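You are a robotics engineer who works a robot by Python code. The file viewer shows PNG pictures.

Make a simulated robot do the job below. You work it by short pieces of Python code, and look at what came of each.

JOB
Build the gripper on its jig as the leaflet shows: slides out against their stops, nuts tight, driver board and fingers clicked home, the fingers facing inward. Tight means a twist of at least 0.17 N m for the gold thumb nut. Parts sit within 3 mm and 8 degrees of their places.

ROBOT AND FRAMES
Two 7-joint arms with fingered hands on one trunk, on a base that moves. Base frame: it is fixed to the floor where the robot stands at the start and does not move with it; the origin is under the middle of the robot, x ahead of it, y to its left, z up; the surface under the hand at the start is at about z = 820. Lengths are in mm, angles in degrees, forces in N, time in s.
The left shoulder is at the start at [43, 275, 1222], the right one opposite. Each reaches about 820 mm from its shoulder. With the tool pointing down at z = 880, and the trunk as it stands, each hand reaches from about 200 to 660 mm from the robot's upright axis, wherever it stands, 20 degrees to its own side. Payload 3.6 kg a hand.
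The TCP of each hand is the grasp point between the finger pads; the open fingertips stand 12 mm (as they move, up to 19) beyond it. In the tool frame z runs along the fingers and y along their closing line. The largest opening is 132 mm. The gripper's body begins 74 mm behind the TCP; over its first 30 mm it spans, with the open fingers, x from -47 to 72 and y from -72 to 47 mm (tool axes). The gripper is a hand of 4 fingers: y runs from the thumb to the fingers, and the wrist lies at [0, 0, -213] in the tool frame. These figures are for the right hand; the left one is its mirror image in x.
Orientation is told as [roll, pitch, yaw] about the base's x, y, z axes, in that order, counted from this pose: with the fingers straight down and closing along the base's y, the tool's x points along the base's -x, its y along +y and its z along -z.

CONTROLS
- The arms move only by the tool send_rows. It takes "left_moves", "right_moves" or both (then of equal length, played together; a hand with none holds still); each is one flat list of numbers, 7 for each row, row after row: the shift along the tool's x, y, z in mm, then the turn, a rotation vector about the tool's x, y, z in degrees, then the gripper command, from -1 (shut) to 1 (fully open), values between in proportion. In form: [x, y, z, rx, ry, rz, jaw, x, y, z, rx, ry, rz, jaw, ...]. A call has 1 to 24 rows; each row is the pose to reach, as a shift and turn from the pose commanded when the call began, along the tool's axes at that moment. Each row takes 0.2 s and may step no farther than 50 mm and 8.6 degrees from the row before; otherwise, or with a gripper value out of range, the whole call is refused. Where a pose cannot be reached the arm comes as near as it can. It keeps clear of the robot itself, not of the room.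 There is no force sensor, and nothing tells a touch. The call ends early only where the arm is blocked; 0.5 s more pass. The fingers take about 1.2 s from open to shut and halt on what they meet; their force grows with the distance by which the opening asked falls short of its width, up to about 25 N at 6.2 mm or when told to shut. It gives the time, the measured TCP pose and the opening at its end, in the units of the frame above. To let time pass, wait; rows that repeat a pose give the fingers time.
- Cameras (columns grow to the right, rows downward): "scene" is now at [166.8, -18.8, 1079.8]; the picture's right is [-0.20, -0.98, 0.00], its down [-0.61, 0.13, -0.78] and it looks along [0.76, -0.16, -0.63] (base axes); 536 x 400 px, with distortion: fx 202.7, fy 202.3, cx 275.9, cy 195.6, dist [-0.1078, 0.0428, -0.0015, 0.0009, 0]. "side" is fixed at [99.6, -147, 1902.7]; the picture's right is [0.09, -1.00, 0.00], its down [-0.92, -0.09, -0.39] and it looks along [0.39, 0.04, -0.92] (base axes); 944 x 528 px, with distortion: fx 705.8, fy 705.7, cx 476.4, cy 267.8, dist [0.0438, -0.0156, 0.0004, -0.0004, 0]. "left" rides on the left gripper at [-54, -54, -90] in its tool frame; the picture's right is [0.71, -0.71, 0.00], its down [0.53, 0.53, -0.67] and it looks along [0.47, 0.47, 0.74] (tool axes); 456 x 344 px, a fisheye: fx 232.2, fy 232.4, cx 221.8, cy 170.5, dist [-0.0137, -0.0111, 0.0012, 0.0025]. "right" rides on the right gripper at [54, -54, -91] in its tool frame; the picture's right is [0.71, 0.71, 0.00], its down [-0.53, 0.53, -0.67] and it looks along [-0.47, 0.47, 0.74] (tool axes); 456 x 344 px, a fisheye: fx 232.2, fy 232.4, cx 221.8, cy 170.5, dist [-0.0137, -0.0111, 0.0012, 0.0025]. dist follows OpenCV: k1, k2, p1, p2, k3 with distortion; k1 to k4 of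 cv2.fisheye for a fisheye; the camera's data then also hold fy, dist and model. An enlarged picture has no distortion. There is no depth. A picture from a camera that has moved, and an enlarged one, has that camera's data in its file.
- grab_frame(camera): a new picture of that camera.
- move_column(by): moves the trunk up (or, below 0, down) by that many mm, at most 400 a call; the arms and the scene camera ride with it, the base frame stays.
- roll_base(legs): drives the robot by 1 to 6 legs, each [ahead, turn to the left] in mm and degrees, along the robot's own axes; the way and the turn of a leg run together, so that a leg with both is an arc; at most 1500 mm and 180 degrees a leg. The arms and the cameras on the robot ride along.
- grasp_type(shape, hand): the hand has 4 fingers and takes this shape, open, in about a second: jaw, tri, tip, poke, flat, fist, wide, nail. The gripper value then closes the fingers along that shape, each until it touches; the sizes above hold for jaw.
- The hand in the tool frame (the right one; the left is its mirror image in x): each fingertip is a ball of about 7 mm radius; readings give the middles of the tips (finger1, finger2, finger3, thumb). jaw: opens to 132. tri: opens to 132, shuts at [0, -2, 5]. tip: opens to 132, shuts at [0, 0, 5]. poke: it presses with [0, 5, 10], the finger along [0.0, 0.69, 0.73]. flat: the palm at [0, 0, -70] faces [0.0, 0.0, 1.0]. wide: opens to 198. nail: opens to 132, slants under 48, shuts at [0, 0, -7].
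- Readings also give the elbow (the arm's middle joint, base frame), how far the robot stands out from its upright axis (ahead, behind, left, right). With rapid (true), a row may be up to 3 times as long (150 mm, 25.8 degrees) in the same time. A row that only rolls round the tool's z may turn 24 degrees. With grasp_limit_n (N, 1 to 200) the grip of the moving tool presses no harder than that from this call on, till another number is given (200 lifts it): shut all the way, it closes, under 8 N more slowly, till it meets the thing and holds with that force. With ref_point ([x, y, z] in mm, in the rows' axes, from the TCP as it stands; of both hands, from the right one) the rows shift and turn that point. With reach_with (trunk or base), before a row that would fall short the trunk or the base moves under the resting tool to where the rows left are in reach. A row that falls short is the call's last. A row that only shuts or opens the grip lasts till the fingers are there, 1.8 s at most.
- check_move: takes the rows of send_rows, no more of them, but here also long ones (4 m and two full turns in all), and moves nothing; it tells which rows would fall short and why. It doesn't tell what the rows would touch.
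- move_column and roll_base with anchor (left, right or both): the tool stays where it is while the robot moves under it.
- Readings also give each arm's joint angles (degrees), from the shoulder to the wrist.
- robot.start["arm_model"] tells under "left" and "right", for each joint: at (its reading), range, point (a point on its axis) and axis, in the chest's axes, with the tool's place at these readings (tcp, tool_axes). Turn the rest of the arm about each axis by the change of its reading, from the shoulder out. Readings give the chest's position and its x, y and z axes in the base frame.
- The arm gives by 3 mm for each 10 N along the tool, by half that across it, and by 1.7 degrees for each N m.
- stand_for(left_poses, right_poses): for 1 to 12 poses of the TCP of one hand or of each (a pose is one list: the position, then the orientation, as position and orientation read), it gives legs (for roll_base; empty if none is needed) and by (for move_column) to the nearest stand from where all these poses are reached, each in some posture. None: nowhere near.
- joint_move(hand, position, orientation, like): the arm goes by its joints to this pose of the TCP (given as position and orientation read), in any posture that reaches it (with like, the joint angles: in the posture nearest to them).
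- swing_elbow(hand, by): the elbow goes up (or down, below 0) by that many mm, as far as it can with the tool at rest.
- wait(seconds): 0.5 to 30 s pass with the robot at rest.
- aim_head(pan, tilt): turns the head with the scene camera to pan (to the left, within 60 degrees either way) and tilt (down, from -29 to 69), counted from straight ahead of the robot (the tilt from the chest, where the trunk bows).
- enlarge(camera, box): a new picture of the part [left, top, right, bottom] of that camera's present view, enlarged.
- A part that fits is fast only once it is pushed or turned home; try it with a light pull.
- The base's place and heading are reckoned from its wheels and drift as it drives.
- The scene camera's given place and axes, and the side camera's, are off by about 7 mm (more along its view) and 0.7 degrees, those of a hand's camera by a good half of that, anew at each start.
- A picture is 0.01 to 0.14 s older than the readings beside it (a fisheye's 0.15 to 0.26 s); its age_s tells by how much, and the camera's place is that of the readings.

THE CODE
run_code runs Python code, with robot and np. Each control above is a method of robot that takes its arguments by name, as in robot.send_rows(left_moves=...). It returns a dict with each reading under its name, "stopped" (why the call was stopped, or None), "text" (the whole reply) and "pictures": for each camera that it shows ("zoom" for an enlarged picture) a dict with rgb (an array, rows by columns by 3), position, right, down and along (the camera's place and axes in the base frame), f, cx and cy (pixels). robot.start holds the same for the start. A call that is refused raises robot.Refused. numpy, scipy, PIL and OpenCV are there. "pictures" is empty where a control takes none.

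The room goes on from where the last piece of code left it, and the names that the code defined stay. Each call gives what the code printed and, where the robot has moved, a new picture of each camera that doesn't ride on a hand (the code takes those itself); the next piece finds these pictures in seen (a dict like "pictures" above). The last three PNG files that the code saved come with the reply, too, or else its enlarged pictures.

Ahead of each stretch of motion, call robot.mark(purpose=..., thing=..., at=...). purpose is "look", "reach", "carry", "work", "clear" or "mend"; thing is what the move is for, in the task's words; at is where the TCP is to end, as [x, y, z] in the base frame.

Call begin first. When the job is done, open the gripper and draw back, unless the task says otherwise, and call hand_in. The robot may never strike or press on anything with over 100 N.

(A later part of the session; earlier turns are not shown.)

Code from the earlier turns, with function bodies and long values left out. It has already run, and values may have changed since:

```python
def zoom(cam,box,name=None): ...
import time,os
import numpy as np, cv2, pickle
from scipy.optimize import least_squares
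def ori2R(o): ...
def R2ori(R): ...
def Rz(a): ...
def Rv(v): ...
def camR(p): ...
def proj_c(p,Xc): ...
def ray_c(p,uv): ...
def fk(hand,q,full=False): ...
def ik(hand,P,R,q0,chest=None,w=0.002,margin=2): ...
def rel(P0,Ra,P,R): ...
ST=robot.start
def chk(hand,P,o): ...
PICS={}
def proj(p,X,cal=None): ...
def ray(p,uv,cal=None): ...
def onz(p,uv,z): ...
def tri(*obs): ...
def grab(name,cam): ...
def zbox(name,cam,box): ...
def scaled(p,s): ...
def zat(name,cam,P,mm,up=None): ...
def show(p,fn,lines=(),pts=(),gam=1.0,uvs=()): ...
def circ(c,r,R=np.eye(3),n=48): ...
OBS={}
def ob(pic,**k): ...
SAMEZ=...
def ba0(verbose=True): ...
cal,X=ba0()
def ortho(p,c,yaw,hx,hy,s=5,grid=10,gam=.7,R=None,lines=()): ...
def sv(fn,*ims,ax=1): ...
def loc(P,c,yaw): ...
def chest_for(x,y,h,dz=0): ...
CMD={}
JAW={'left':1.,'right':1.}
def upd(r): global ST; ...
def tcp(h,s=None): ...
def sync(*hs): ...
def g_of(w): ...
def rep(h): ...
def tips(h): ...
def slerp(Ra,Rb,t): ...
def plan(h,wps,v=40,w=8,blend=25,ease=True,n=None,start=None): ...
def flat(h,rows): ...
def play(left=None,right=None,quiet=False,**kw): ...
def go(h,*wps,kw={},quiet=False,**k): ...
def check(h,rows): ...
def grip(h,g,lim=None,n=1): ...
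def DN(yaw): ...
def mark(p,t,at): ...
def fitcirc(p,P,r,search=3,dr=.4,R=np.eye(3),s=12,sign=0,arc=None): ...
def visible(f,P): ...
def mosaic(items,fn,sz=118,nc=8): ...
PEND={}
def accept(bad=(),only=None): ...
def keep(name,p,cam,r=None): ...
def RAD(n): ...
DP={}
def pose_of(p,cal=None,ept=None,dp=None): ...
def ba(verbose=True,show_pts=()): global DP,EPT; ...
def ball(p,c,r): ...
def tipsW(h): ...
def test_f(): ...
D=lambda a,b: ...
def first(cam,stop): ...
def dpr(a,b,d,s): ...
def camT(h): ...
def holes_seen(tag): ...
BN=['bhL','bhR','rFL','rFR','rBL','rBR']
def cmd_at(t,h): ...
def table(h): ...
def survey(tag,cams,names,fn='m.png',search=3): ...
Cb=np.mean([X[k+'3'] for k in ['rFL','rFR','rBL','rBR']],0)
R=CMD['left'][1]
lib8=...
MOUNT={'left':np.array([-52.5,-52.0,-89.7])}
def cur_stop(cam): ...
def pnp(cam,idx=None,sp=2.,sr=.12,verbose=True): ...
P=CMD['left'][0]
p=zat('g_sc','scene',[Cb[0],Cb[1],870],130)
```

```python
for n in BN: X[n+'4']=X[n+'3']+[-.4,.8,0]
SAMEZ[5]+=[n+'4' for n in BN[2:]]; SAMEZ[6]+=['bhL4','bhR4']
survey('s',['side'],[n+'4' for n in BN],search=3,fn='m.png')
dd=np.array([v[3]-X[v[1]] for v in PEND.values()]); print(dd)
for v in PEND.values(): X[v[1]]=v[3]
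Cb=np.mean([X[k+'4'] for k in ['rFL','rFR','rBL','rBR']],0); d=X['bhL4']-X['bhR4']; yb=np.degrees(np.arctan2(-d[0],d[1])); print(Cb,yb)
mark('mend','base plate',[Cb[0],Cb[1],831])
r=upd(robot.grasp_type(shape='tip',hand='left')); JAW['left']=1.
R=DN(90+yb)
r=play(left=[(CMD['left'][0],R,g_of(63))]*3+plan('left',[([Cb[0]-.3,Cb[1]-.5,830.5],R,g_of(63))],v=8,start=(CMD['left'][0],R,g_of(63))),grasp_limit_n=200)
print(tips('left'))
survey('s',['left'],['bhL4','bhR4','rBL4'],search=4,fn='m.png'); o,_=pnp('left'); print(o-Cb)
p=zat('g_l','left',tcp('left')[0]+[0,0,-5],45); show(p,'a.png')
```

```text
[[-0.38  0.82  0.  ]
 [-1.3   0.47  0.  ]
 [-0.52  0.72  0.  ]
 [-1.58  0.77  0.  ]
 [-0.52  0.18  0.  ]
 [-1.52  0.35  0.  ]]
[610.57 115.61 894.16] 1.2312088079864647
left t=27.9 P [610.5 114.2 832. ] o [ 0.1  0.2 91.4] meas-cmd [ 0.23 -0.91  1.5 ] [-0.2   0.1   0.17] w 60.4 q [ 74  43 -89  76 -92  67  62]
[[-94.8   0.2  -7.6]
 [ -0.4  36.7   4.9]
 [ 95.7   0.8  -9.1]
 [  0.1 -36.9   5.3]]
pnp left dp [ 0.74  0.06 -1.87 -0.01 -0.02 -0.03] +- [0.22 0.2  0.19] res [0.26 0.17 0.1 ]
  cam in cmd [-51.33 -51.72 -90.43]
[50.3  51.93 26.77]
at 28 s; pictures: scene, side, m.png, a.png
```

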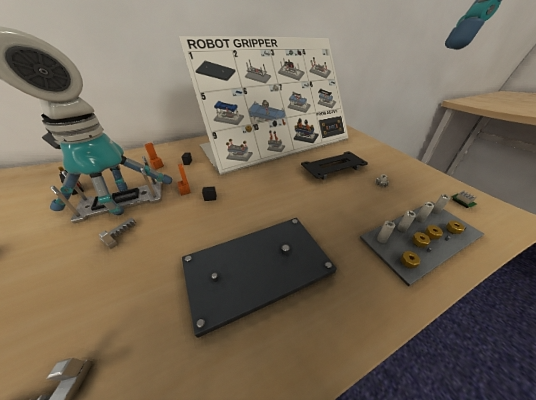

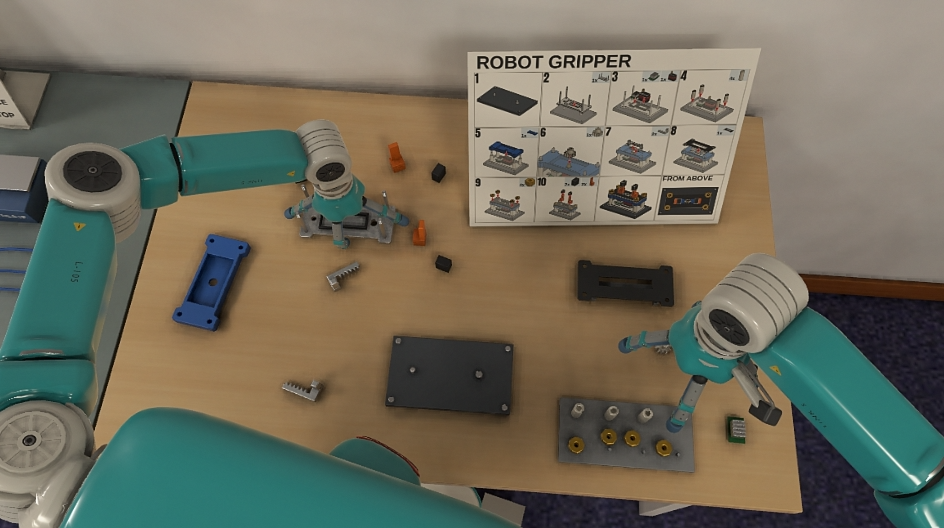

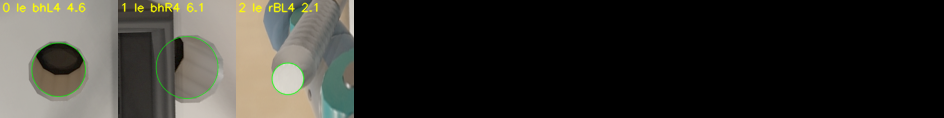

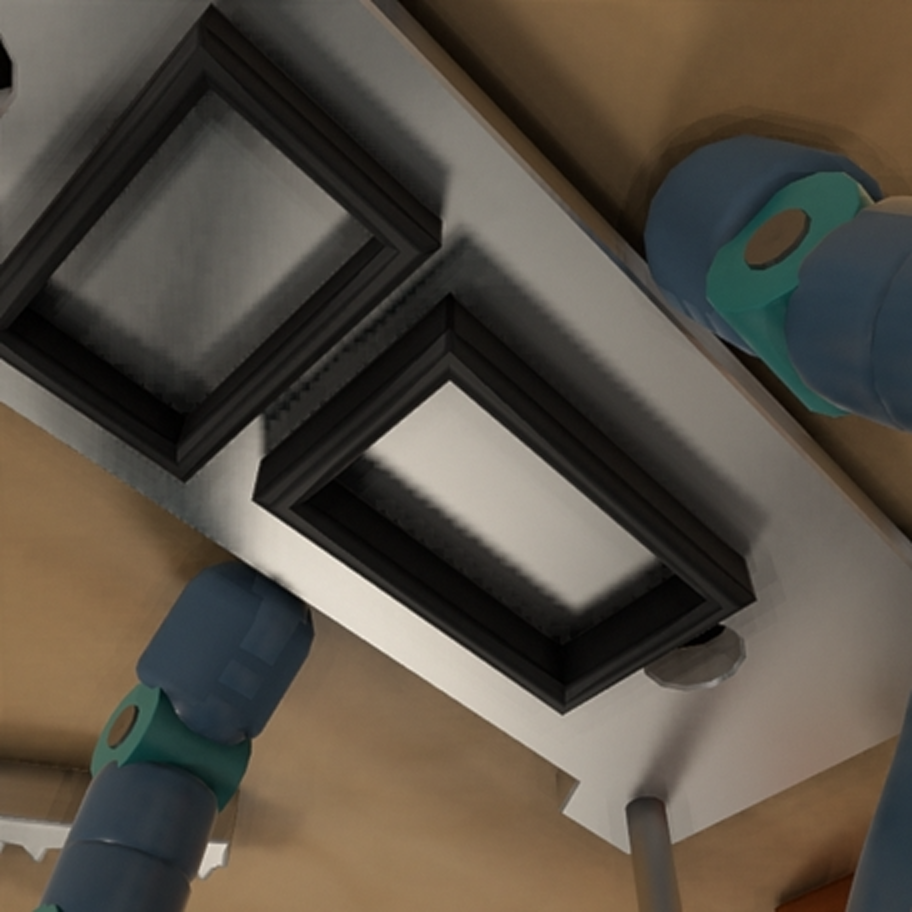

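```python
P=CMD['left'][0]+[0.8,0,-1.5]
r=play(left=[(P,R,JAW['left'])],quiet=True)
r=grip('left',-1,lim=12,n=4); print(tips('left'))
for n in BN: X[n+'5']=X[n+'4'].copy()
survey('s',['side'],[n+'5' for n in BN],search=3,fn='m.png')
for v in PEND.values(): print(v[1],v[3]-X[v[1]]); X[v[1]]=v[3]
survey('s',['left'],['bhL5','bhR5','rBL5'],search=4,fn='m.png'); o,_=pnp('left'); print(o)
p=zat('g_l','left',tcp('left')[0]+[0,0,-5],45); show(p,'a.png')
```

```text
left t=29.8 P [610.1 114.2 833.4] o [ 0.2  0.2 91.5] meas-cmd [-0.97 -0.91  4.4 ] [-0.2   0.2   0.27] w 53.2 q [ 74  43 -89  76 -91  67  62]
[[-96.9   0.9 -10.1]
 [  0.1  32.9   4.8]
 [ 95.7  -0.2  -9.8]
 [ -0.2 -35.    5.7]]
bhL5 [ 0.   -0.03  0.  ]
bhR5 [0.   0.05 0.  ]
rFL5 [0.08 0.1  0.  ]
rFR5 [0.08 0.   0.  ]
rBL5 [0.08 0.05 0.  ]
rBR5 [-0.02  0.    0.  ]
pnp left dp [-0.24 -0.08 -1.56  0.02 -0.06  0.01] +- [0.22 0.2  0.19] res [0.54 0.33 0.43]
  cam in cmd [-51.4  -51.54 -92.55]
[661.49 167.61 921.55]
at 30 s; pictures: scene, side, m.png, a.png
```

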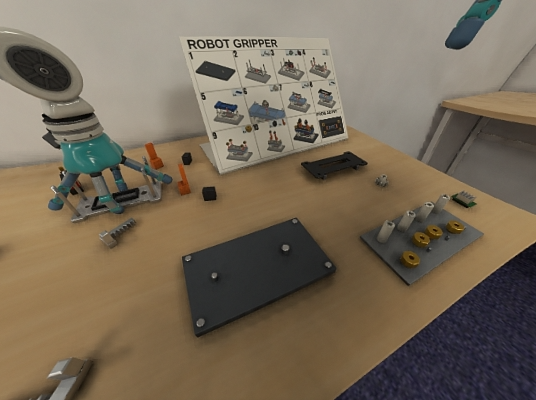

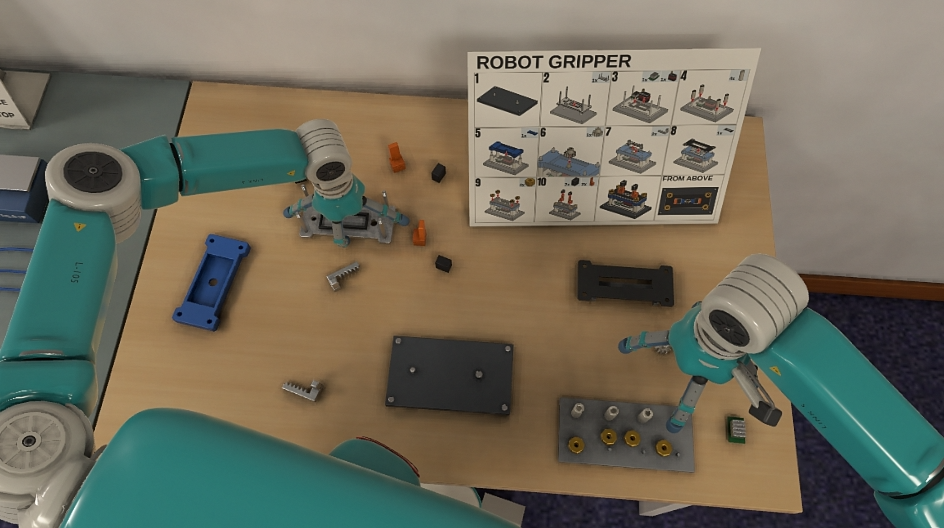

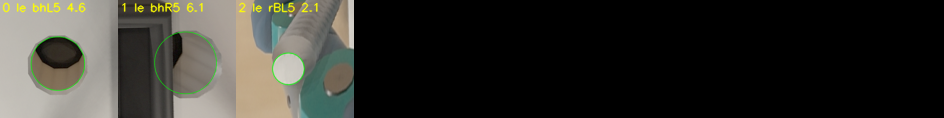

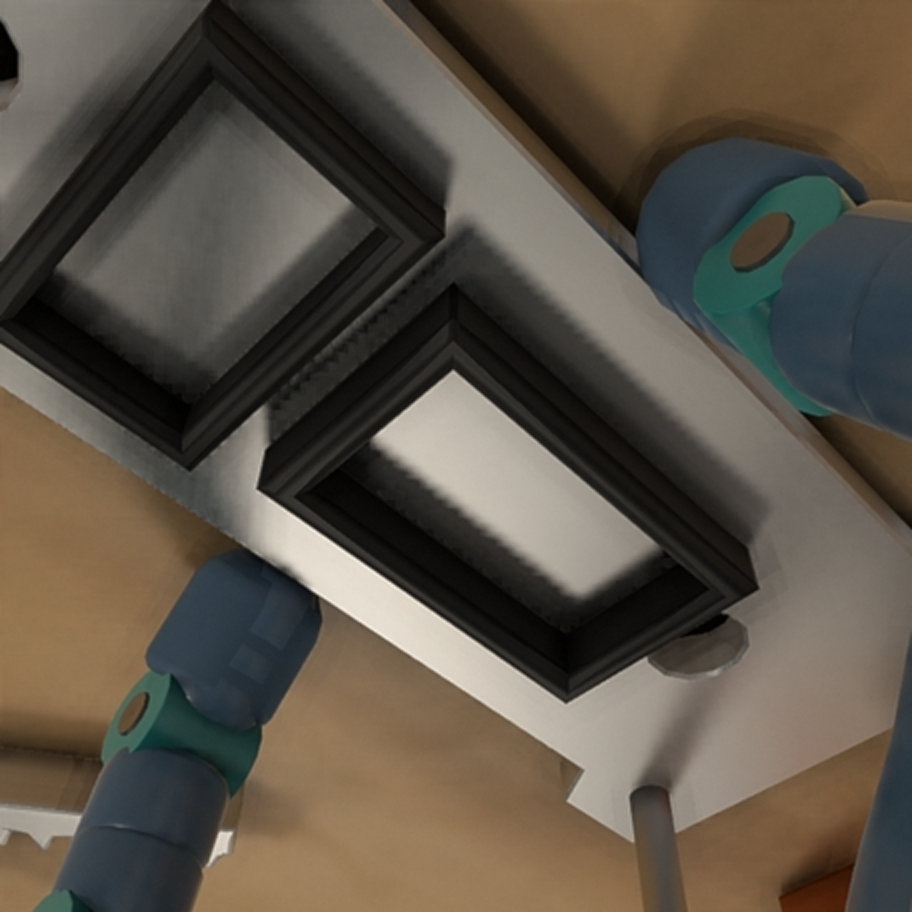

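```python
mark('carry','base plate',[365,-88,842])
r=play(left=[(P+[0,0,z],R,-1) for z in (2,5,9,14,20)]); print(tips('left'))
p=zat('g_sc','scene',[Cb[0],Cb[1],870],130); show(p,'a.png')
```

```text
left t=31.3 P [610.7 115.2 849.7] o [ 0.1  0.2 91.4] meas-cmd [-0.37  0.09  0.7 ] [-0.2   0.1   0.17] w 29.9 q [ 76  44 -90  78 -90  67  62]
[[-90.3   0.3  -4.6]
 [ -0.2  16.2   3.3]
 [ 89.8  -0.3  -4.4]
 [  0.5 -21.9   4.1]]
at 32 s; pictures: scene, side, a.png
```

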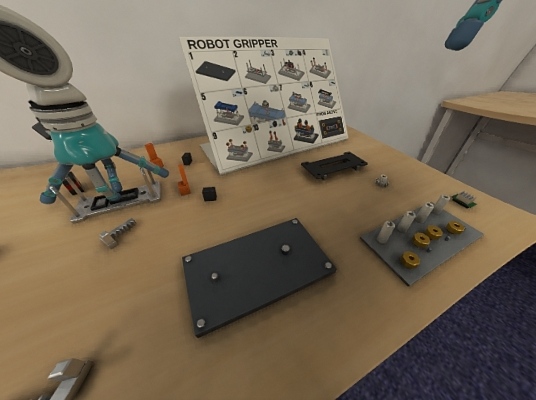

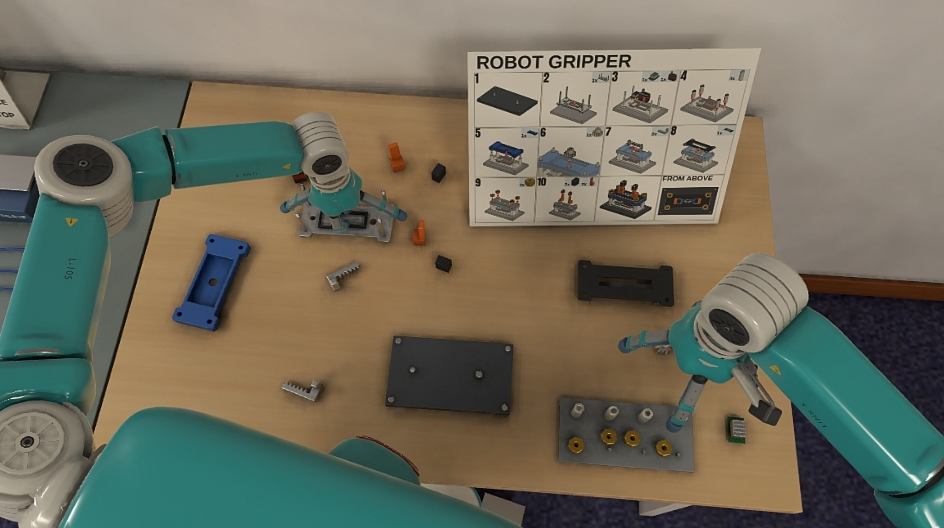

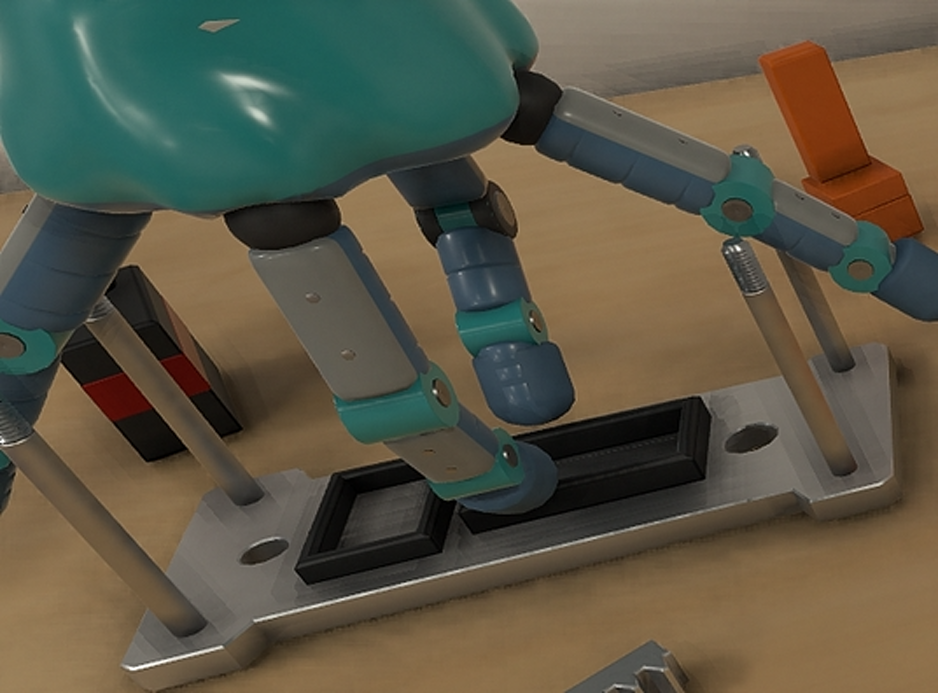

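```python
for n in BN: X[n+'6']=X[n+'5'].copy()
survey('s',['side'],[n+'6' for n in BN],search=3,fn='x.png'); os.remove('x.png')
for v in PEND.values(): print(v[1],v[3]-X[v[1]]); X[v[1]]=v[3]
accept()
Cb=(X['rFL6']+X['rBR6'])/2; d=X['rFL6']-X['rBR6']; yd=np.degrees(np.arctan2(-d[0],d[1])); print(Cb,yd,np.linalg.norm(d))
mark('mend','base plate',[Cb[0],Cb[1],872])
P=CMD['left'][0]
r=go('left',([P[0],P[1],903],None,g_of(80)),([Cb[0],Cb[1],903],DN(yd),g_of(92)),([Cb[0],Cb[1],872],None,None),v=25,w=8.4,blend=8,kw=dict(grasp_limit_n=200))
print(tips('left'))
survey('s',['left','scene','side'],[n+'6' for n in BN],search=3,fn='m.png')
f=grab('_','left'); show(scaled(f,2),'a.png')
```

```text
bhL6 [1.02 1.7  0.  ]
bhR6 [2.05 1.72 0.  ]
rFL6 [0.95 1.4  0.  ]
rFR6 [-2.6   0.25  0.  ]
rBL6 [0.9 1.9 0. ]
rBR6 [2.25 2.   0.  ]
[612.22 117.36 894.14] 22.577038296326432 141.17332649056024
left t=35.2 P [611.3 116.7 870.9] o [-0.1  0.1 22.4] meas-cmd [-0.92 -0.66 -1.1 ] [-0.13  0.05 -0.18] w 91.2 q [ 77  46 -88  79 -90  70  -7]
[[-96.4   0.1 -10.3]
 [  0.2  51.7   5.8]
 [ 96.6   0.3  -9.1]
 [  0.2 -52.2   5.8]]
at 35 s; pictures: scene, side, m.png, a.png
```

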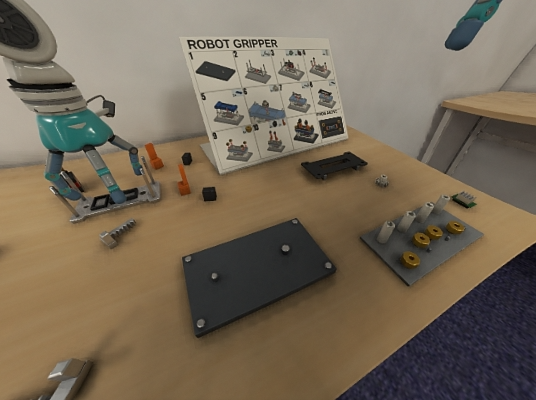

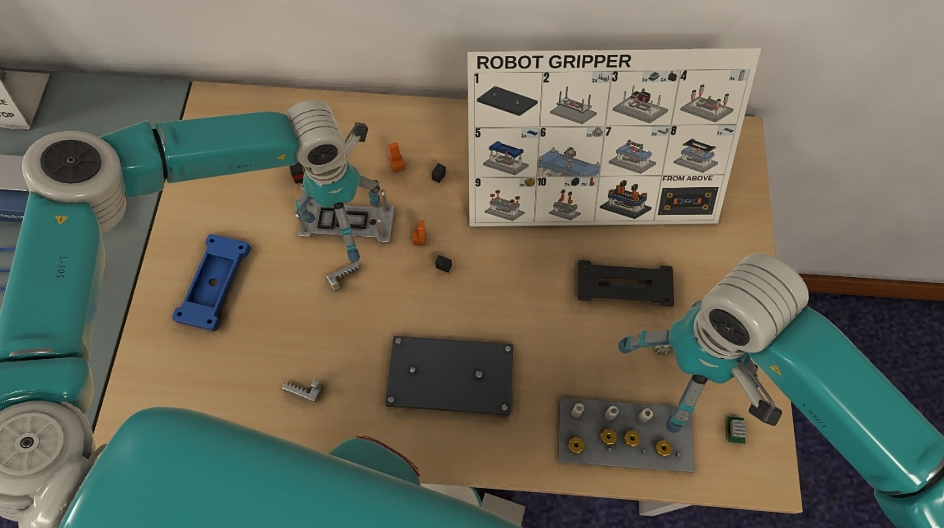

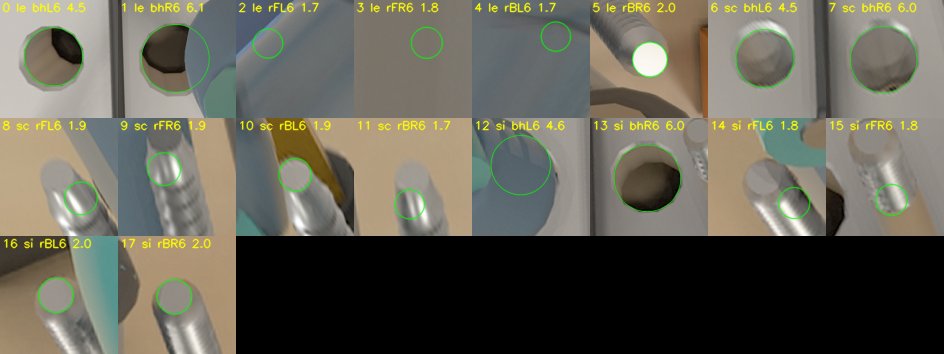

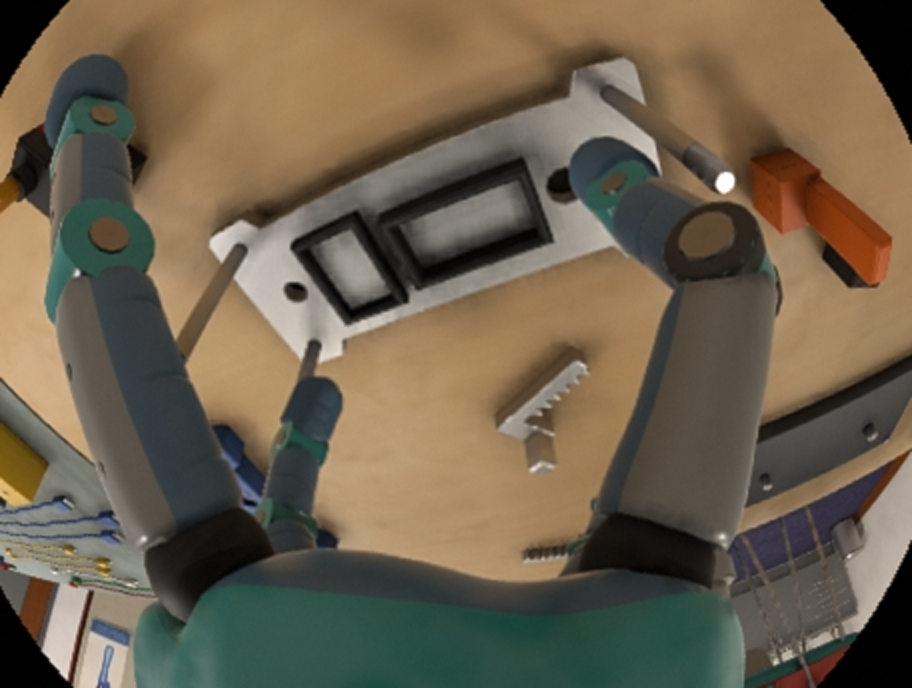

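```python
for k in [k for k in OBS if k[1]=='rFR6']: del OBS[k]
accept(only=[0,1,5,6,7,10,13,16,17])
SAMEZ[5]+=[n+'6' for n in ['rFL','rBL','rBR']]; SAMEZ[6]+=['bhL6','bhR6']
ba(show_pts=['rFL6','rBR6']); table('left')
o,Rc=pose_of(first('left',35.2))
Rt=DN(yd)
print('cam in rod-diagonal frame',Rt.T@(o-(X['rFL6']+X['rBR6'])/2))
# fingertips' mid-plane in the camera: draw tool x=0 plane lines for candidate mounts
Rcm=CMD['left'][1]
def toolW(pt,m): return o+(np.array(pt,float)-m)@Rcm.T
m=np.array([-52.5,-52.0,-89.7])
p=zat('t','left',toolW([0,52,0],m),22,up=1.3); a=show(p,None,[toolW([[0,45,12],[0,45,-10]],m),toolW([[0,60,12],[0,60,-10]],m),ball(p,toolW([0,52,5.3],m),7)],gam=.7)
p=zat('t','left',toolW([0,-52,0],m),22,up=1.3); b=show(p,None,[toolW([[0,-45,12],[0,-45,-10]],m),ball(p,toolW([0,-52,5.3],m),7)],gam=.7)
sv('a.png',a,b)
```

```text
rms(sigma) 0.68 n 194
  out ('r_jig', 'jBR') [-0.53 -1.4 ]
  out ('l_jig', 'jFR') [-0.87 -0.71]
side [ 2.67  5.6   1.4  -0.04  0.15 -0.39] +- [1.65 1.78 2.02 0.08 0.08 0.13]
scene [-6.14 -0.31  2.99 -0.06  0.38 -0.38] +- [0.94 1.57 1.44 0.08 0.12 0.1 ]
left [ 1.15  1.46  1.79 -0.12  0.38 -0.17] +- [0.69 1.32 1.44 0.06 0.11 0.11]
right [ 0.4  -1.09 -2.87  0.24 -0.15  0.06] +- [1.37 1.46 1.71 0.09 0.11 0.12]
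ep 0 [-0.62  0.29  0.05 -0.01  0.    0.24]
('left', 16.1) [0.82 0.45 0.09 0.02 0.   0.  ]
('scene', 16.1) [ 0.05  0.14 -0.06 -0.01 -0.    0.  ]
('left', 35.2) [-0.51 -0.15 -0.66  0.    0.01  0.02]
('scene', 35.2) [-0.08 -0.05  0.01 -0.03 -0.01  0.01]
rFL6 [585.28 182.18 894.38] +- [0.65 0.61 1.86]
rBR6 [639.28  51.94 894.39] +- [0.59 0.62 1.86]
6.9 cmd [613.75 110.79 905.  ] cam in cmd [-51.97 -52.   -88.73] [-39.86  16.77 -43.12] in read [-51.85 -52.   -87.6 ] DP [ 0.01 -0.35 -2.32]
8.4 cmd [612.93 114.2  836.  ] cam in cmd [-52.91 -52.68 -90.25] [-39.98  16.7  -43.14] in read [-52.09 -52.54 -90.32] DP [-0.95  0.62  1.  ]
9.0 cmd [612.93 114.2  833.5 ] cam in cmd [-52.33 -51.99 -91.4 ] [-39.86  16.76 -43.07] in read [-50.47 -53.33 -91.57] DP [-0.42 -1.28  1.05]
11.5 cmd [612.93 114.2  853.  ] cam in cmd [-53.12 -52.8  -89.61] [-39.86  16.83 -43.1 ] in read [-51.42 -51.65 -89.18] DP [0.87 0.43 0.25]
14.4 cmd [611.18 114.2  833.6 ] cam in cmd [-52.26 -53.4  -90.78] [-39.87  16.74 -43.11] in read [-50.94 -53.41 -90.55] DP [ 0.05 -0.21 -0.17]
16.1 cmd [611.18 114.2  833.6 ] cam in cmd [-51.93 -53.07 -92.84] [-39.79  16.86 -43.05] in read [-51.6  -53.41 -89.72] DP [0.82 0.45 0.09]
35.2 cmd [612.22 117.36 872.  ] cam in cmd [-51.66 -52.65 -89.89] [-39.67  16.86 -43.04] in read [-52.77 -52.4  -90.99] DP [-0.51 -0.15 -0.66]
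cam in rod-diagonal frame [-51.72 -52.36 -67.51]
at 35 s; pictures: a.png
```

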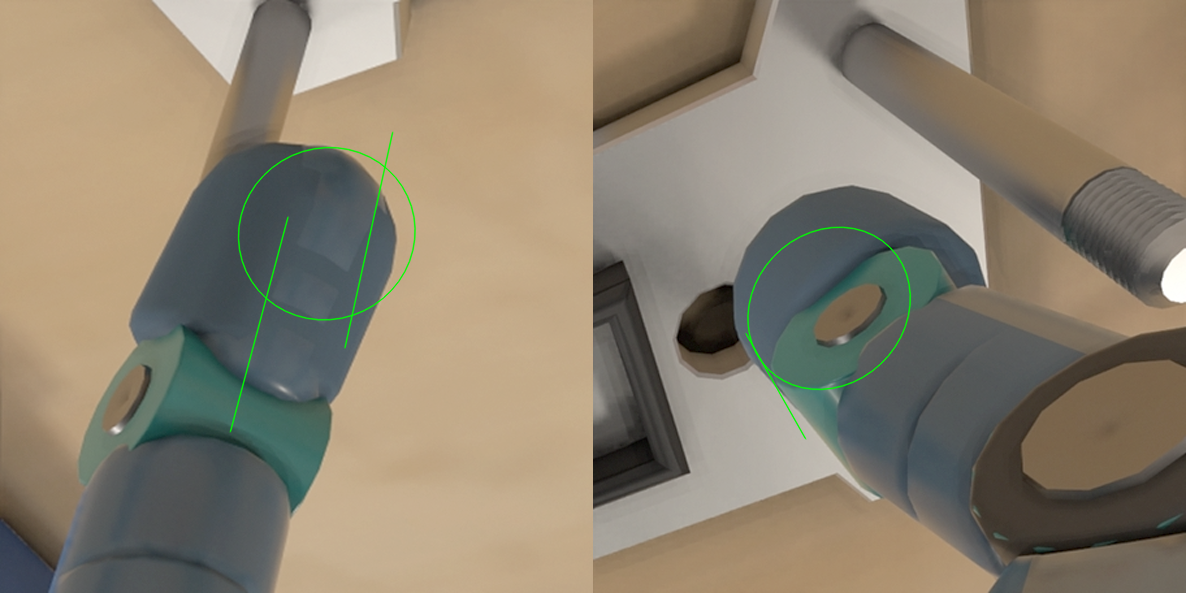

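```python
MOUNT['left']=np.array([-52.0,-52.5,-89.9])
P,R=CMD['left']
r=play(left=[(P,R,g_of(w)) for w in (100,106,112,117,117,117)]); print(tips('left'))
survey('s',['side'],[n+'6' for n in ['bhR','rBL','rBR']],search=3,fn='x.png'); os.remove('x.png')
for v in PEND.values(): print(v[1],v[3]-X[v[1]])
p=zat('t','left',toolW([0,-62,0],m),22,up=1.1); b=show(p,None,gam=.7)
p=zat('t','scene',X['rFL6']-[0,0,25],40,up=1.1); a=show(p,None,gam=.7)
sv('a.png',a,b)
```

```text
left t=39.9 P [613.3 118.3 873.7] o [ 0.5  0.1 22.5] meas-cmd [1.08 0.94 1.7 ] [ 0.42  0.28 -0.08] w 119.8 q [ 77  46 -88  79 -90  71  -7]
[[-96.4   0.1 -10.3]
 [ -0.4  56.6   8. ]
 [ 96.6   0.3  -9.1]
 [ -0.2 -57.5   7. ]]
bhR6 [-0.08 -0.1   0.  ]
rBL6 [-0.2  -0.03  0.  ]
rBR6 [ 0.02 -0.02  0.  ]
at 40 s; pictures: scene, side, a.png
```

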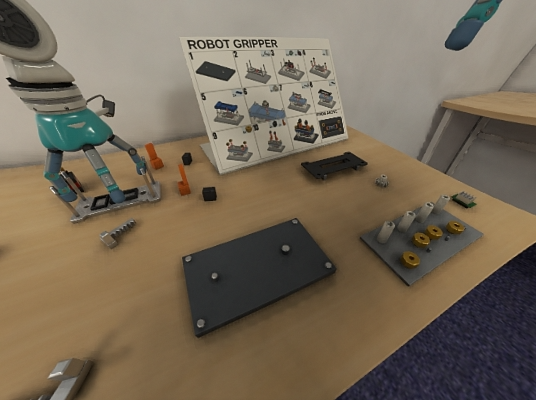

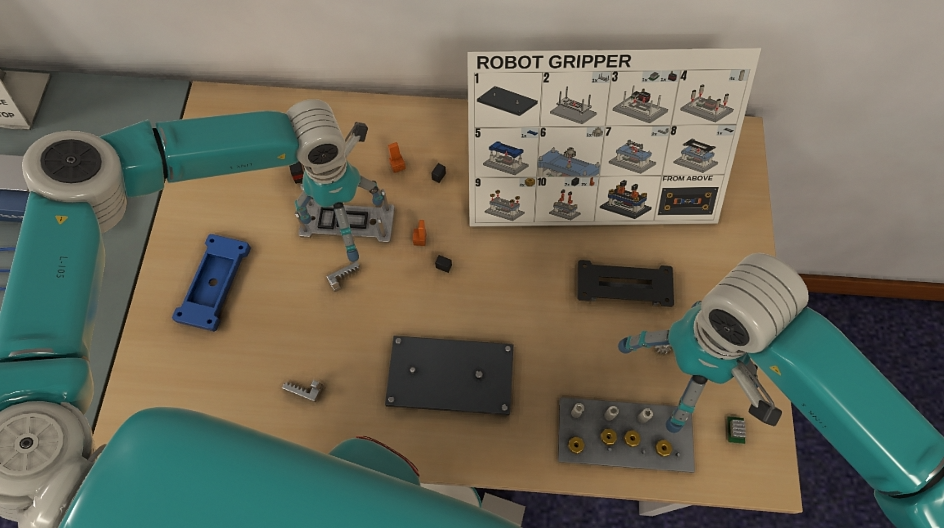

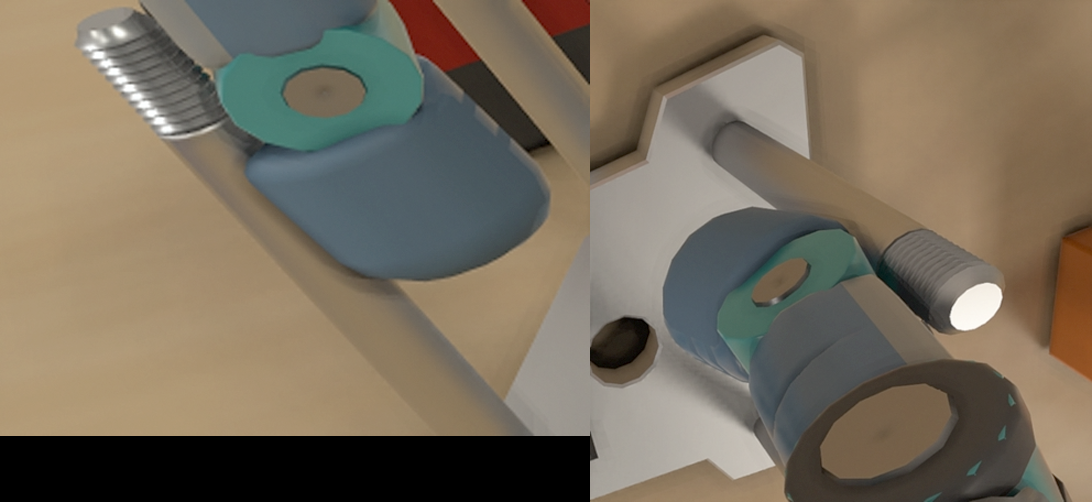

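```python
mark('carry','base plate',[365,-88,880])
r=play(left=[(P+[0,0,z],R,JAW['left']) for z in (2,6,11,15)]); print(tips('left'))
p=zat('g_sc','scene',[Cb[0],Cb[1],870],140); show(p,'a.png')
```

```text
left t=41.2 P [612.4 117.2 888. ] o [ 0.1  0.1 22.6] meas-cmd [ 0.18 -0.16  1.  ] [0.05 0.13 0.02] w 111.9 q [ 78  47 -87  80 -89  72  -6]
[[-96.4   0.1 -10.3]
 [ -0.6  60.2   7.5]
 [ 97.3  -0.5 -10.8]
 [ -0.4 -59.8   6.5]]
at 41 s; pictures: scene, side, a.png
```

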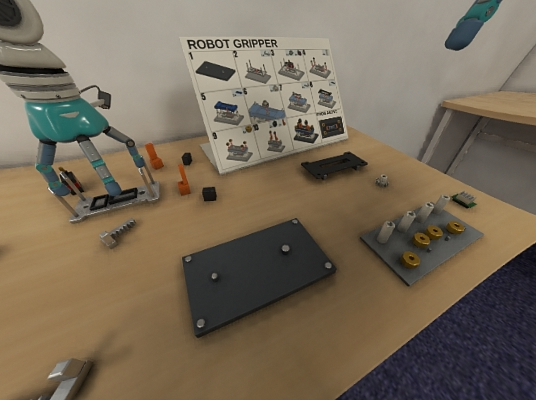

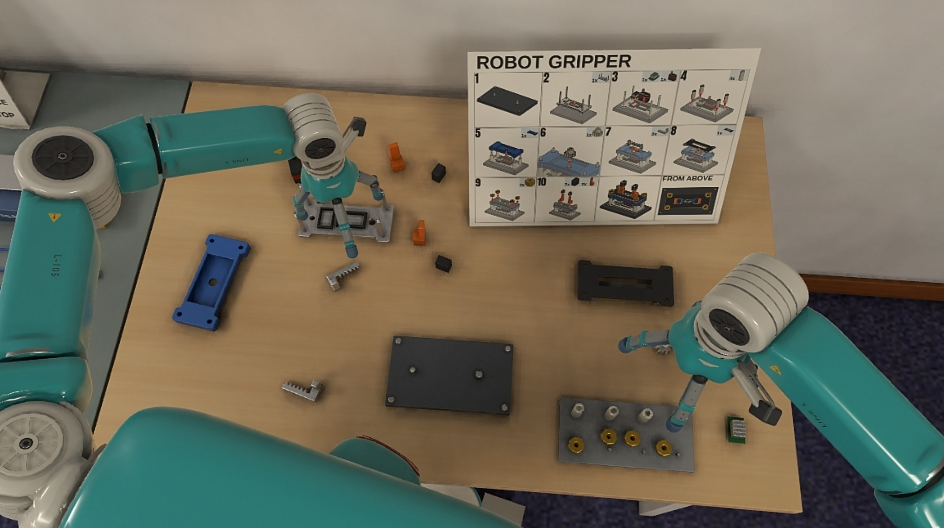

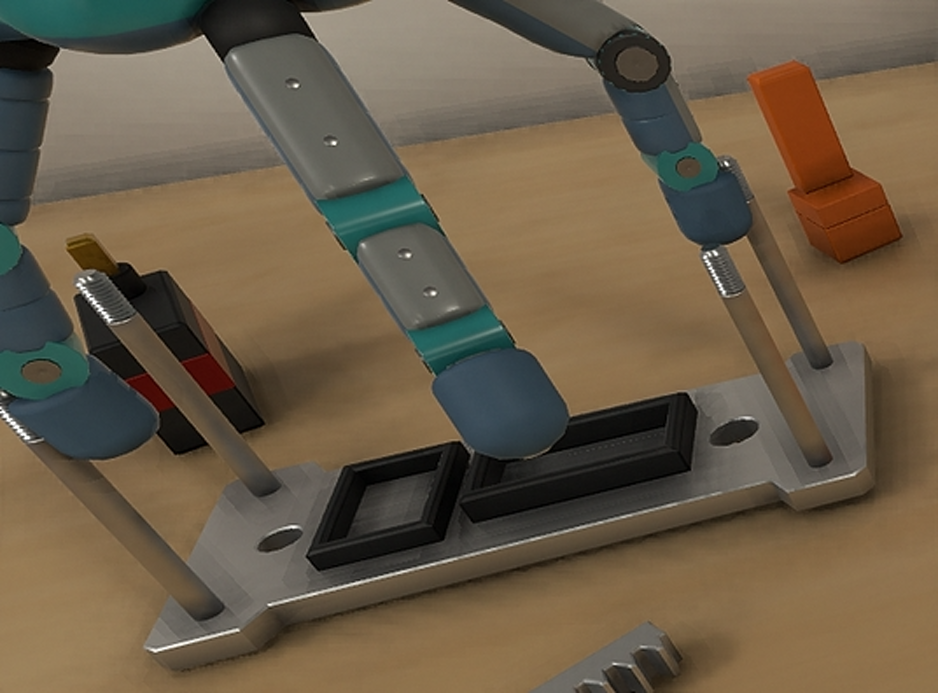

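```python
def plate_now(sfx,prev,search=3):
    for n in BN: X[n+sfx]=X[n+prev].copy()
    survey('s',['side'],[n+sfx for n in BN],search=search,fn='m.png')
    return {v[1][:-len(sfx)]:v[3] for v in PEND.values()}
BL={'bhL':(0,58),'bhR':(0,-44),'rFL':(-25,66),'rFR':(-25,-66),'rBL':(25,66),'rBR':(25,-66)}
def fit2d(obs,model):
    ks=list(obs)
    f=lambda x:np.concatenate([(Rz(x[2])[:2,:2]@np.array(model[k],float)+x[:2]-obs[k][:2]) for k in ks])
    c=np.mean([obs[k][:2] for k in ks],0)
    s=least_squares(f,[c[0],c[1],0],loss='cauchy',f_scale=.3); print('fit',s.x,dict(zip(ks,np.linalg.norm(s.fun.reshape(-1,2),axis=1).round(2))))
    return s.x
X['rFR6']=X['rFL6']+X['rBR6']-X['rBL6']
o7=plate_now('7','6'); pp=fit2d(o7,BL)
for n in BL: X[n+'7'][:2]=Rz(pp[2])[:2,:2]@np.array(BL[n],float)+pp[:2]
G=(X['rFL7']+X['rBL7'])/2; print(G)
mark('mend','base plate',[G[0],G[1],881])
P=CMD['left'][0]
r=go('left',(P+[0,0,8],None,g_of(84)),([P[0],P[1]+5,918],DN(45),g_of(76)),([G[0],G[1],918],DN(90+pp[2]),g_of(72)),([G[0],G[1],881],None,None),v=25,w=8.4,blend=10)
print(tips('left'))
survey('s',['left'],[n+'7' for n in BN],search=3,fn='m.png')
f=grab('_','left'); show(scaled(f,1.5),'a.png')
```

```text
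fit [611.92 118.67   1.62] {'bhL': np.float64(0.72), 'bhR': np.float64(0.5), 'rFL': np.float64(2.55), 'rFR': np.float64(0.66), 'rBL': np.float64(0.1), 'rBR': np.float64(0.36)}
[610.06 184.64 894.38]
left t=43.9 P [609.3 183.4 882.8] o [ 0.1 -0.2 91.5] meas-cmd [-0.76 -1.24  1.8 ] [ 0.2   0.11 -0.12] w 72.3 q [ 77  57 -90  86 -88  68  59]
[[-94.3   0.4  -7.3]
 [ -0.8  42.7   5.8]
 [ 94.5  -0.9  -8.1]
 [  0.  -43.1   4.5]]
at 44 s; pictures: scene, side, m.png, a.png
```

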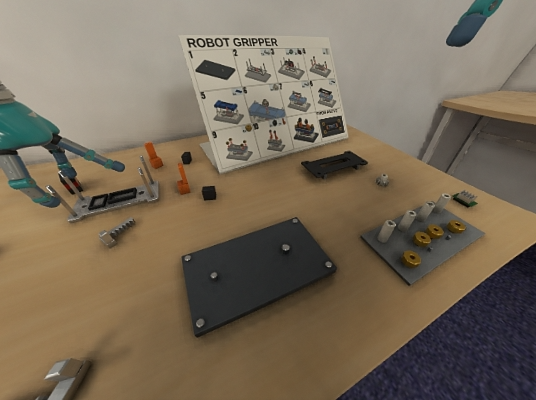

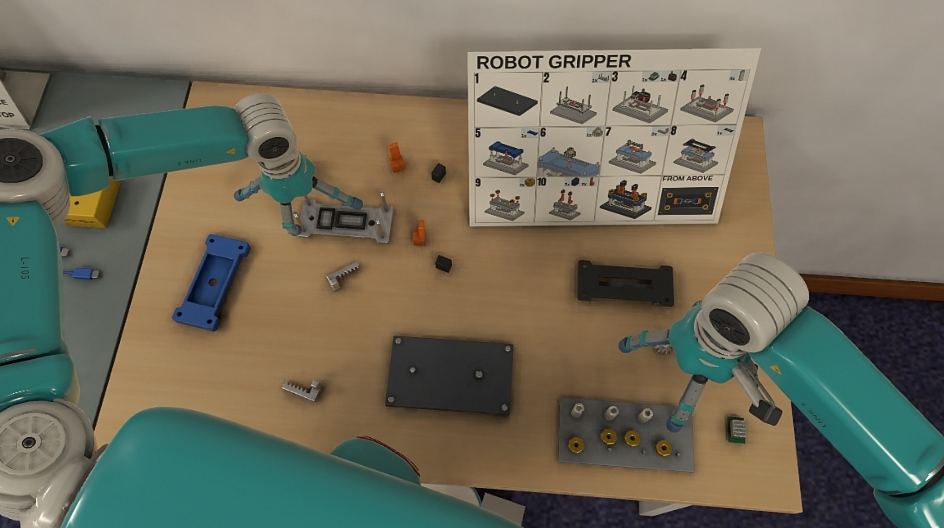

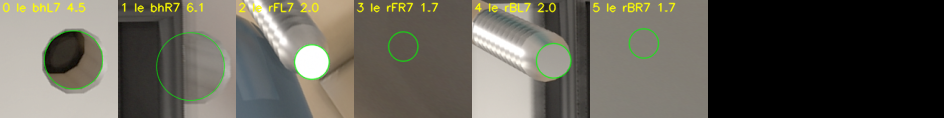

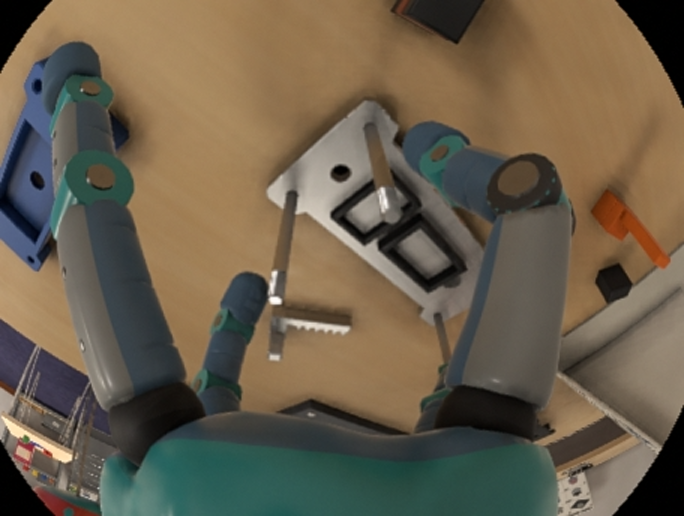

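```python
pl=dict(PEND)
o8=plate_now('8','7'); pp=fit2d(o8,BL)
for n in BL: X[n+'8'][:2]=Rz(pp[2])[:2,:2]@np.array(BL[n],float)+pp[:2]
PEND.clear(); PEND.update({k:(v[0],v[1][:-1]+'8',v[2],v[3]) for k,v in pl.items()})
o,Rc=pnp('left',[0,1,2,4])
CAMROT={'left':Rv([-39.86,16.78,-43.1])}
def true_tcp(h,o,Rc):
    R=Rc@CAMROT[h].T; return o-R@MOUNT[h],R
Pt,Rt=true_tcp('left',o,Rc); print(Pt,R2ori(Rt))
for n in ['rFL8','rBL8']: print(n,Rt.T@(X[n]-Pt))
```

```text
fit [610.96 118.95   0.96] {'bhL': np.float64(0.18), 'bhR': np.float64(0.14), 'rFL': np.float64(0.07), 'rFR': np.float64(0.1), 'rBL': np.float64(2.73), 'rBR': np.float64(0.03)}
pnp left dp [-0.07  2.38 -0.38 -0.    0.07  0.01] +- [0.22 0.17 0.24] res [0.45 0.16 0.23 0.36]
  cam in cmd [-50.75 -52.08 -90.26]
[609.65 183.73 881.17] [-0.02 -0.2  91.56]
rFL8 [ -1.5   24.76 -13.21]
rBL8 [ -0.98 -25.23 -13.2 ]
at 44 s; pictures: m.png
```

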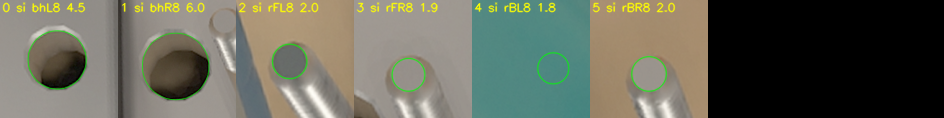

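```python
P=CMD['left'][0]+[0.1,1.4,0]; R=DN(91.1)
r=play(left=[(P,R,g_of(64))],quiet=True)
r=grip('left',-1,lim=200,n=3); print(tips('left'))
p=zat('t','left',tcp('left')[0],45,up=1.3); a=show(p,None,gam=.8)
p=zat('t','scene',tcp('left')[0],50,up=1.); b=show(p,None,gam=.8); sv('a.png',a,b)
```

```text
left t=46.4 P [610.2 186.1 881.6] o [ 0.  -0.1 91. ] meas-cmd [0.04 0.06 0.6 ] [ 0.1  0.  -0.1] w 9.6 q [ 77  57 -90  86 -88  68  58]
[[-96.6   0.   -8.8]
 [ -0.2  15.2   4.4]
 [ 96.1   0.5  -8.9]
 [ -0.3 -12.    6.3]]
at 48 s; pictures: scene, side, a.png
```

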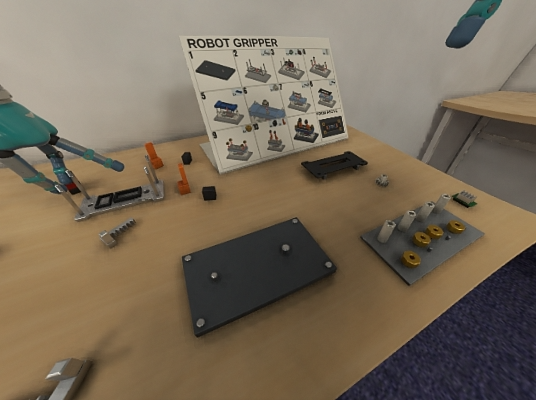

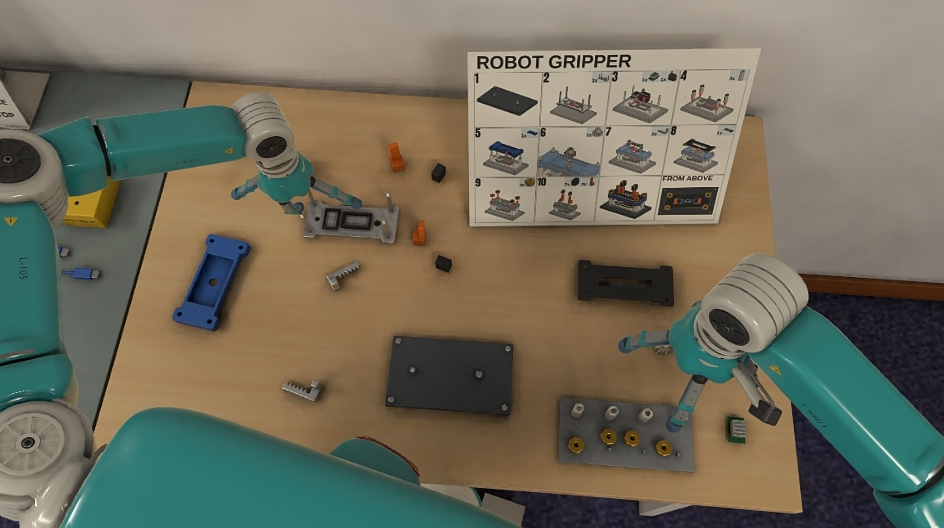

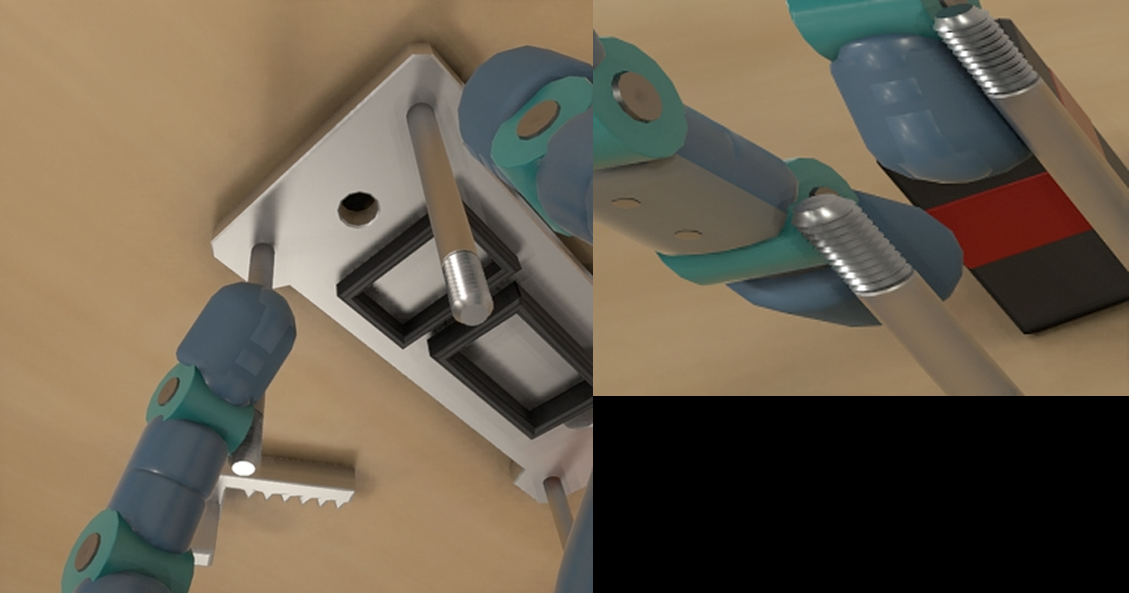

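```python
for n in BN: X[n+'t']=X[n+'8']+[0,-10,0]
o9=plate_now('9','t',search=4); pp=fit2d(o9,BL)
for n in BL: X[n+'9'][:2]=Rz(pp[2])[:2,:2]@np.array(BL[n],float)+pp[:2]
print(X['rFR9'],X['rBL9'])
def tilt(R,dirn,ang):
    """lean the wrist toward the horizontal direction dirn"""
    d=np.array([dirn[0],dirn[1],0.]); d/=np.linalg.norm(d); return Rv(np.cross([0,0,1.],d)*ang)@R
sync('right')
for ang,dirn in [(25,(-.8,-.6)),(30,(-.65,-.76))]:
    Rr=tilt(DN(60),dirn,ang); G=X['rFR9']
    rows=plan('right',[([470,-130,1010],slerp(CMD['right'][1],Rr,.7),g_of(60)),([G[0]-15,G[1]-10,935],Rr,g_of(34)),([G[0],G[1],880],None,None)])
    check('right',rows)
    q,e,er=ik('right',[G[0],G[1],880],Rr,ST['right_joint angles']); print(q,e,er)
```

```text
fit [610.99 109.39   1.26] {'bhL': np.float64(0.06), 'bhR': np.float64(0.16), 'rFL': np.float64(0.19), 'rFR': np.float64(0.14), 'rBL': np.float64(4.73), 'rBR': np.float64(0.04)}
[587.45  42.86 894.38] [634.53 175.93 894.38]
right 16 rows: every row is in reach
[  79.89   -2.94  -76.22   49.11 -111.47   56.7    87.75] 0.00034176352810865037 9.121132561842622e-05
right 16 rows: every row is in reach
[  76.16    0.86  -73.37   53.17 -109.51   51.85   84.56] 0.00030390005022454454 7.823588831737825e-05
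at 48 s; pictures: scene, side, m.png
```

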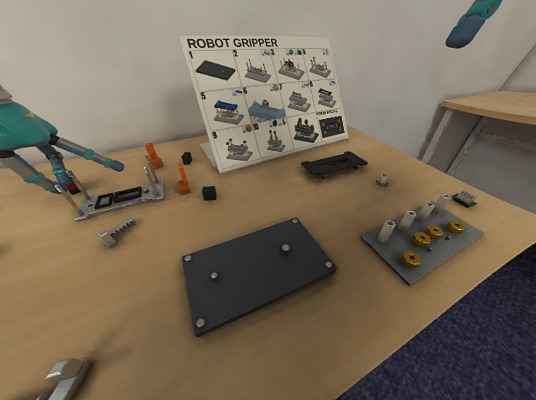

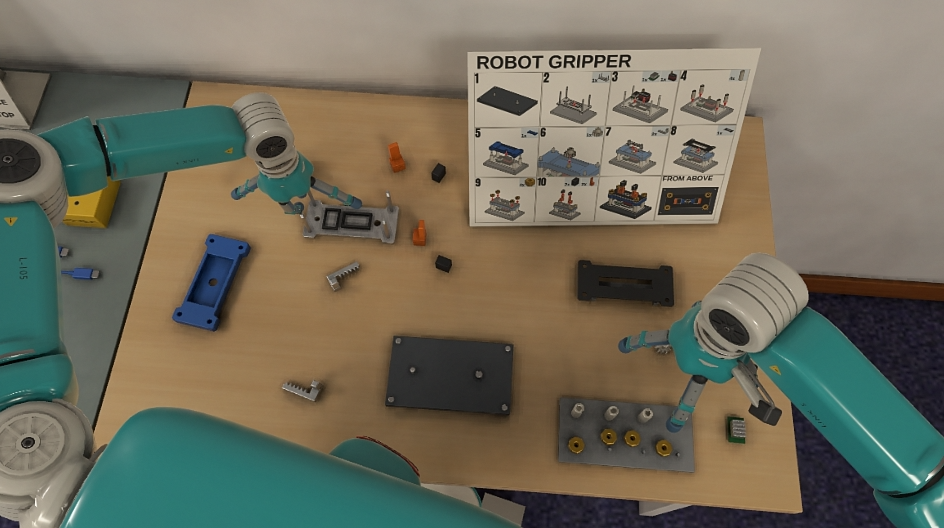

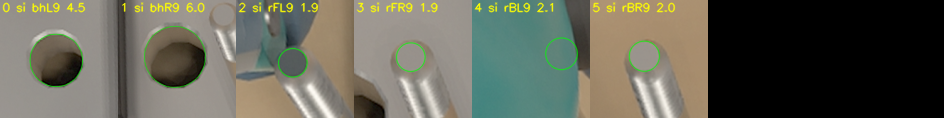

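```python
mark('mend','base plate',list(X['rBL9'][:2])+[879])
r=go('left',(CMD['left'][0]+[0,3,38],None,None),v=20,quiet=True)
r=upd(robot.grasp_type(shape='jaw',hand='left')); JAW['left']=1.
Rr=tilt(DN(46),(-.75,-.66),25); G=X['rFR9'].copy(); GL=X['rBL9'].copy()
Pr=np.array([G[0],G[1],913.])-5*Rr[:,2]
rr=plan('right',[([470,-130,1010],slerp(CMD['right'][1],Rr,.7),g_of(50)),(Pr+[-8,-6,22],Rr,g_of(34)),(Pr,None,None)],v=42)
rl=plan('left',[([GL[0],GL[1],914],DN(136),g_of(34))],n=9)
r=play(left=rl,right=rr)
print(tips('left'),tips('right'))
f=grab('_','right'); a=show(scaled(f,1.3),None,[circ(X[n+'9'],3) for n in BN]); f=grab('_','left'); b=show(scaled(f,1.3),None,[circ(X[n+'9'],3) for n in BN]); sv('a.png',b,a)
survey('s',['right','left','scene','side'],[n+'9' for n in BN],search=4,fn='m.png')
```

```text
left t=54.3 P [634.8 175.9 915.2] o [  0.1  -0.1 135.9] meas-cmd [ 0.27 -0.03  1.2 ] [-0.    0.14 -0.1 ] w 33.0 q [ 80  55 -88  80 -84  72  98]
right t=54.3 P [584.9  41.8 918.4] o [ -2.2 -25.1  46.5] meas-cmd [-0.96  0.34  0.87] [ 0.12 -0.15  0.01] w 34.7 q [  79    0  -68   55 -115   64  102]
[[-23.4  -0.3   6.1]
 [ -0.2  23.7   5.5]
 [ 23.2  -0.9   4.8]
 [ -0.3 -24.1   6. ]] [[ 24.5   0.2   5. ]
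 [ -0.2  23.7   4.5]
 [-25.1  -0.2   5. ]
 [ -0.8 -23.9   4.2]]
at 54 s; pictures: scene, side, a.png, m.png
```

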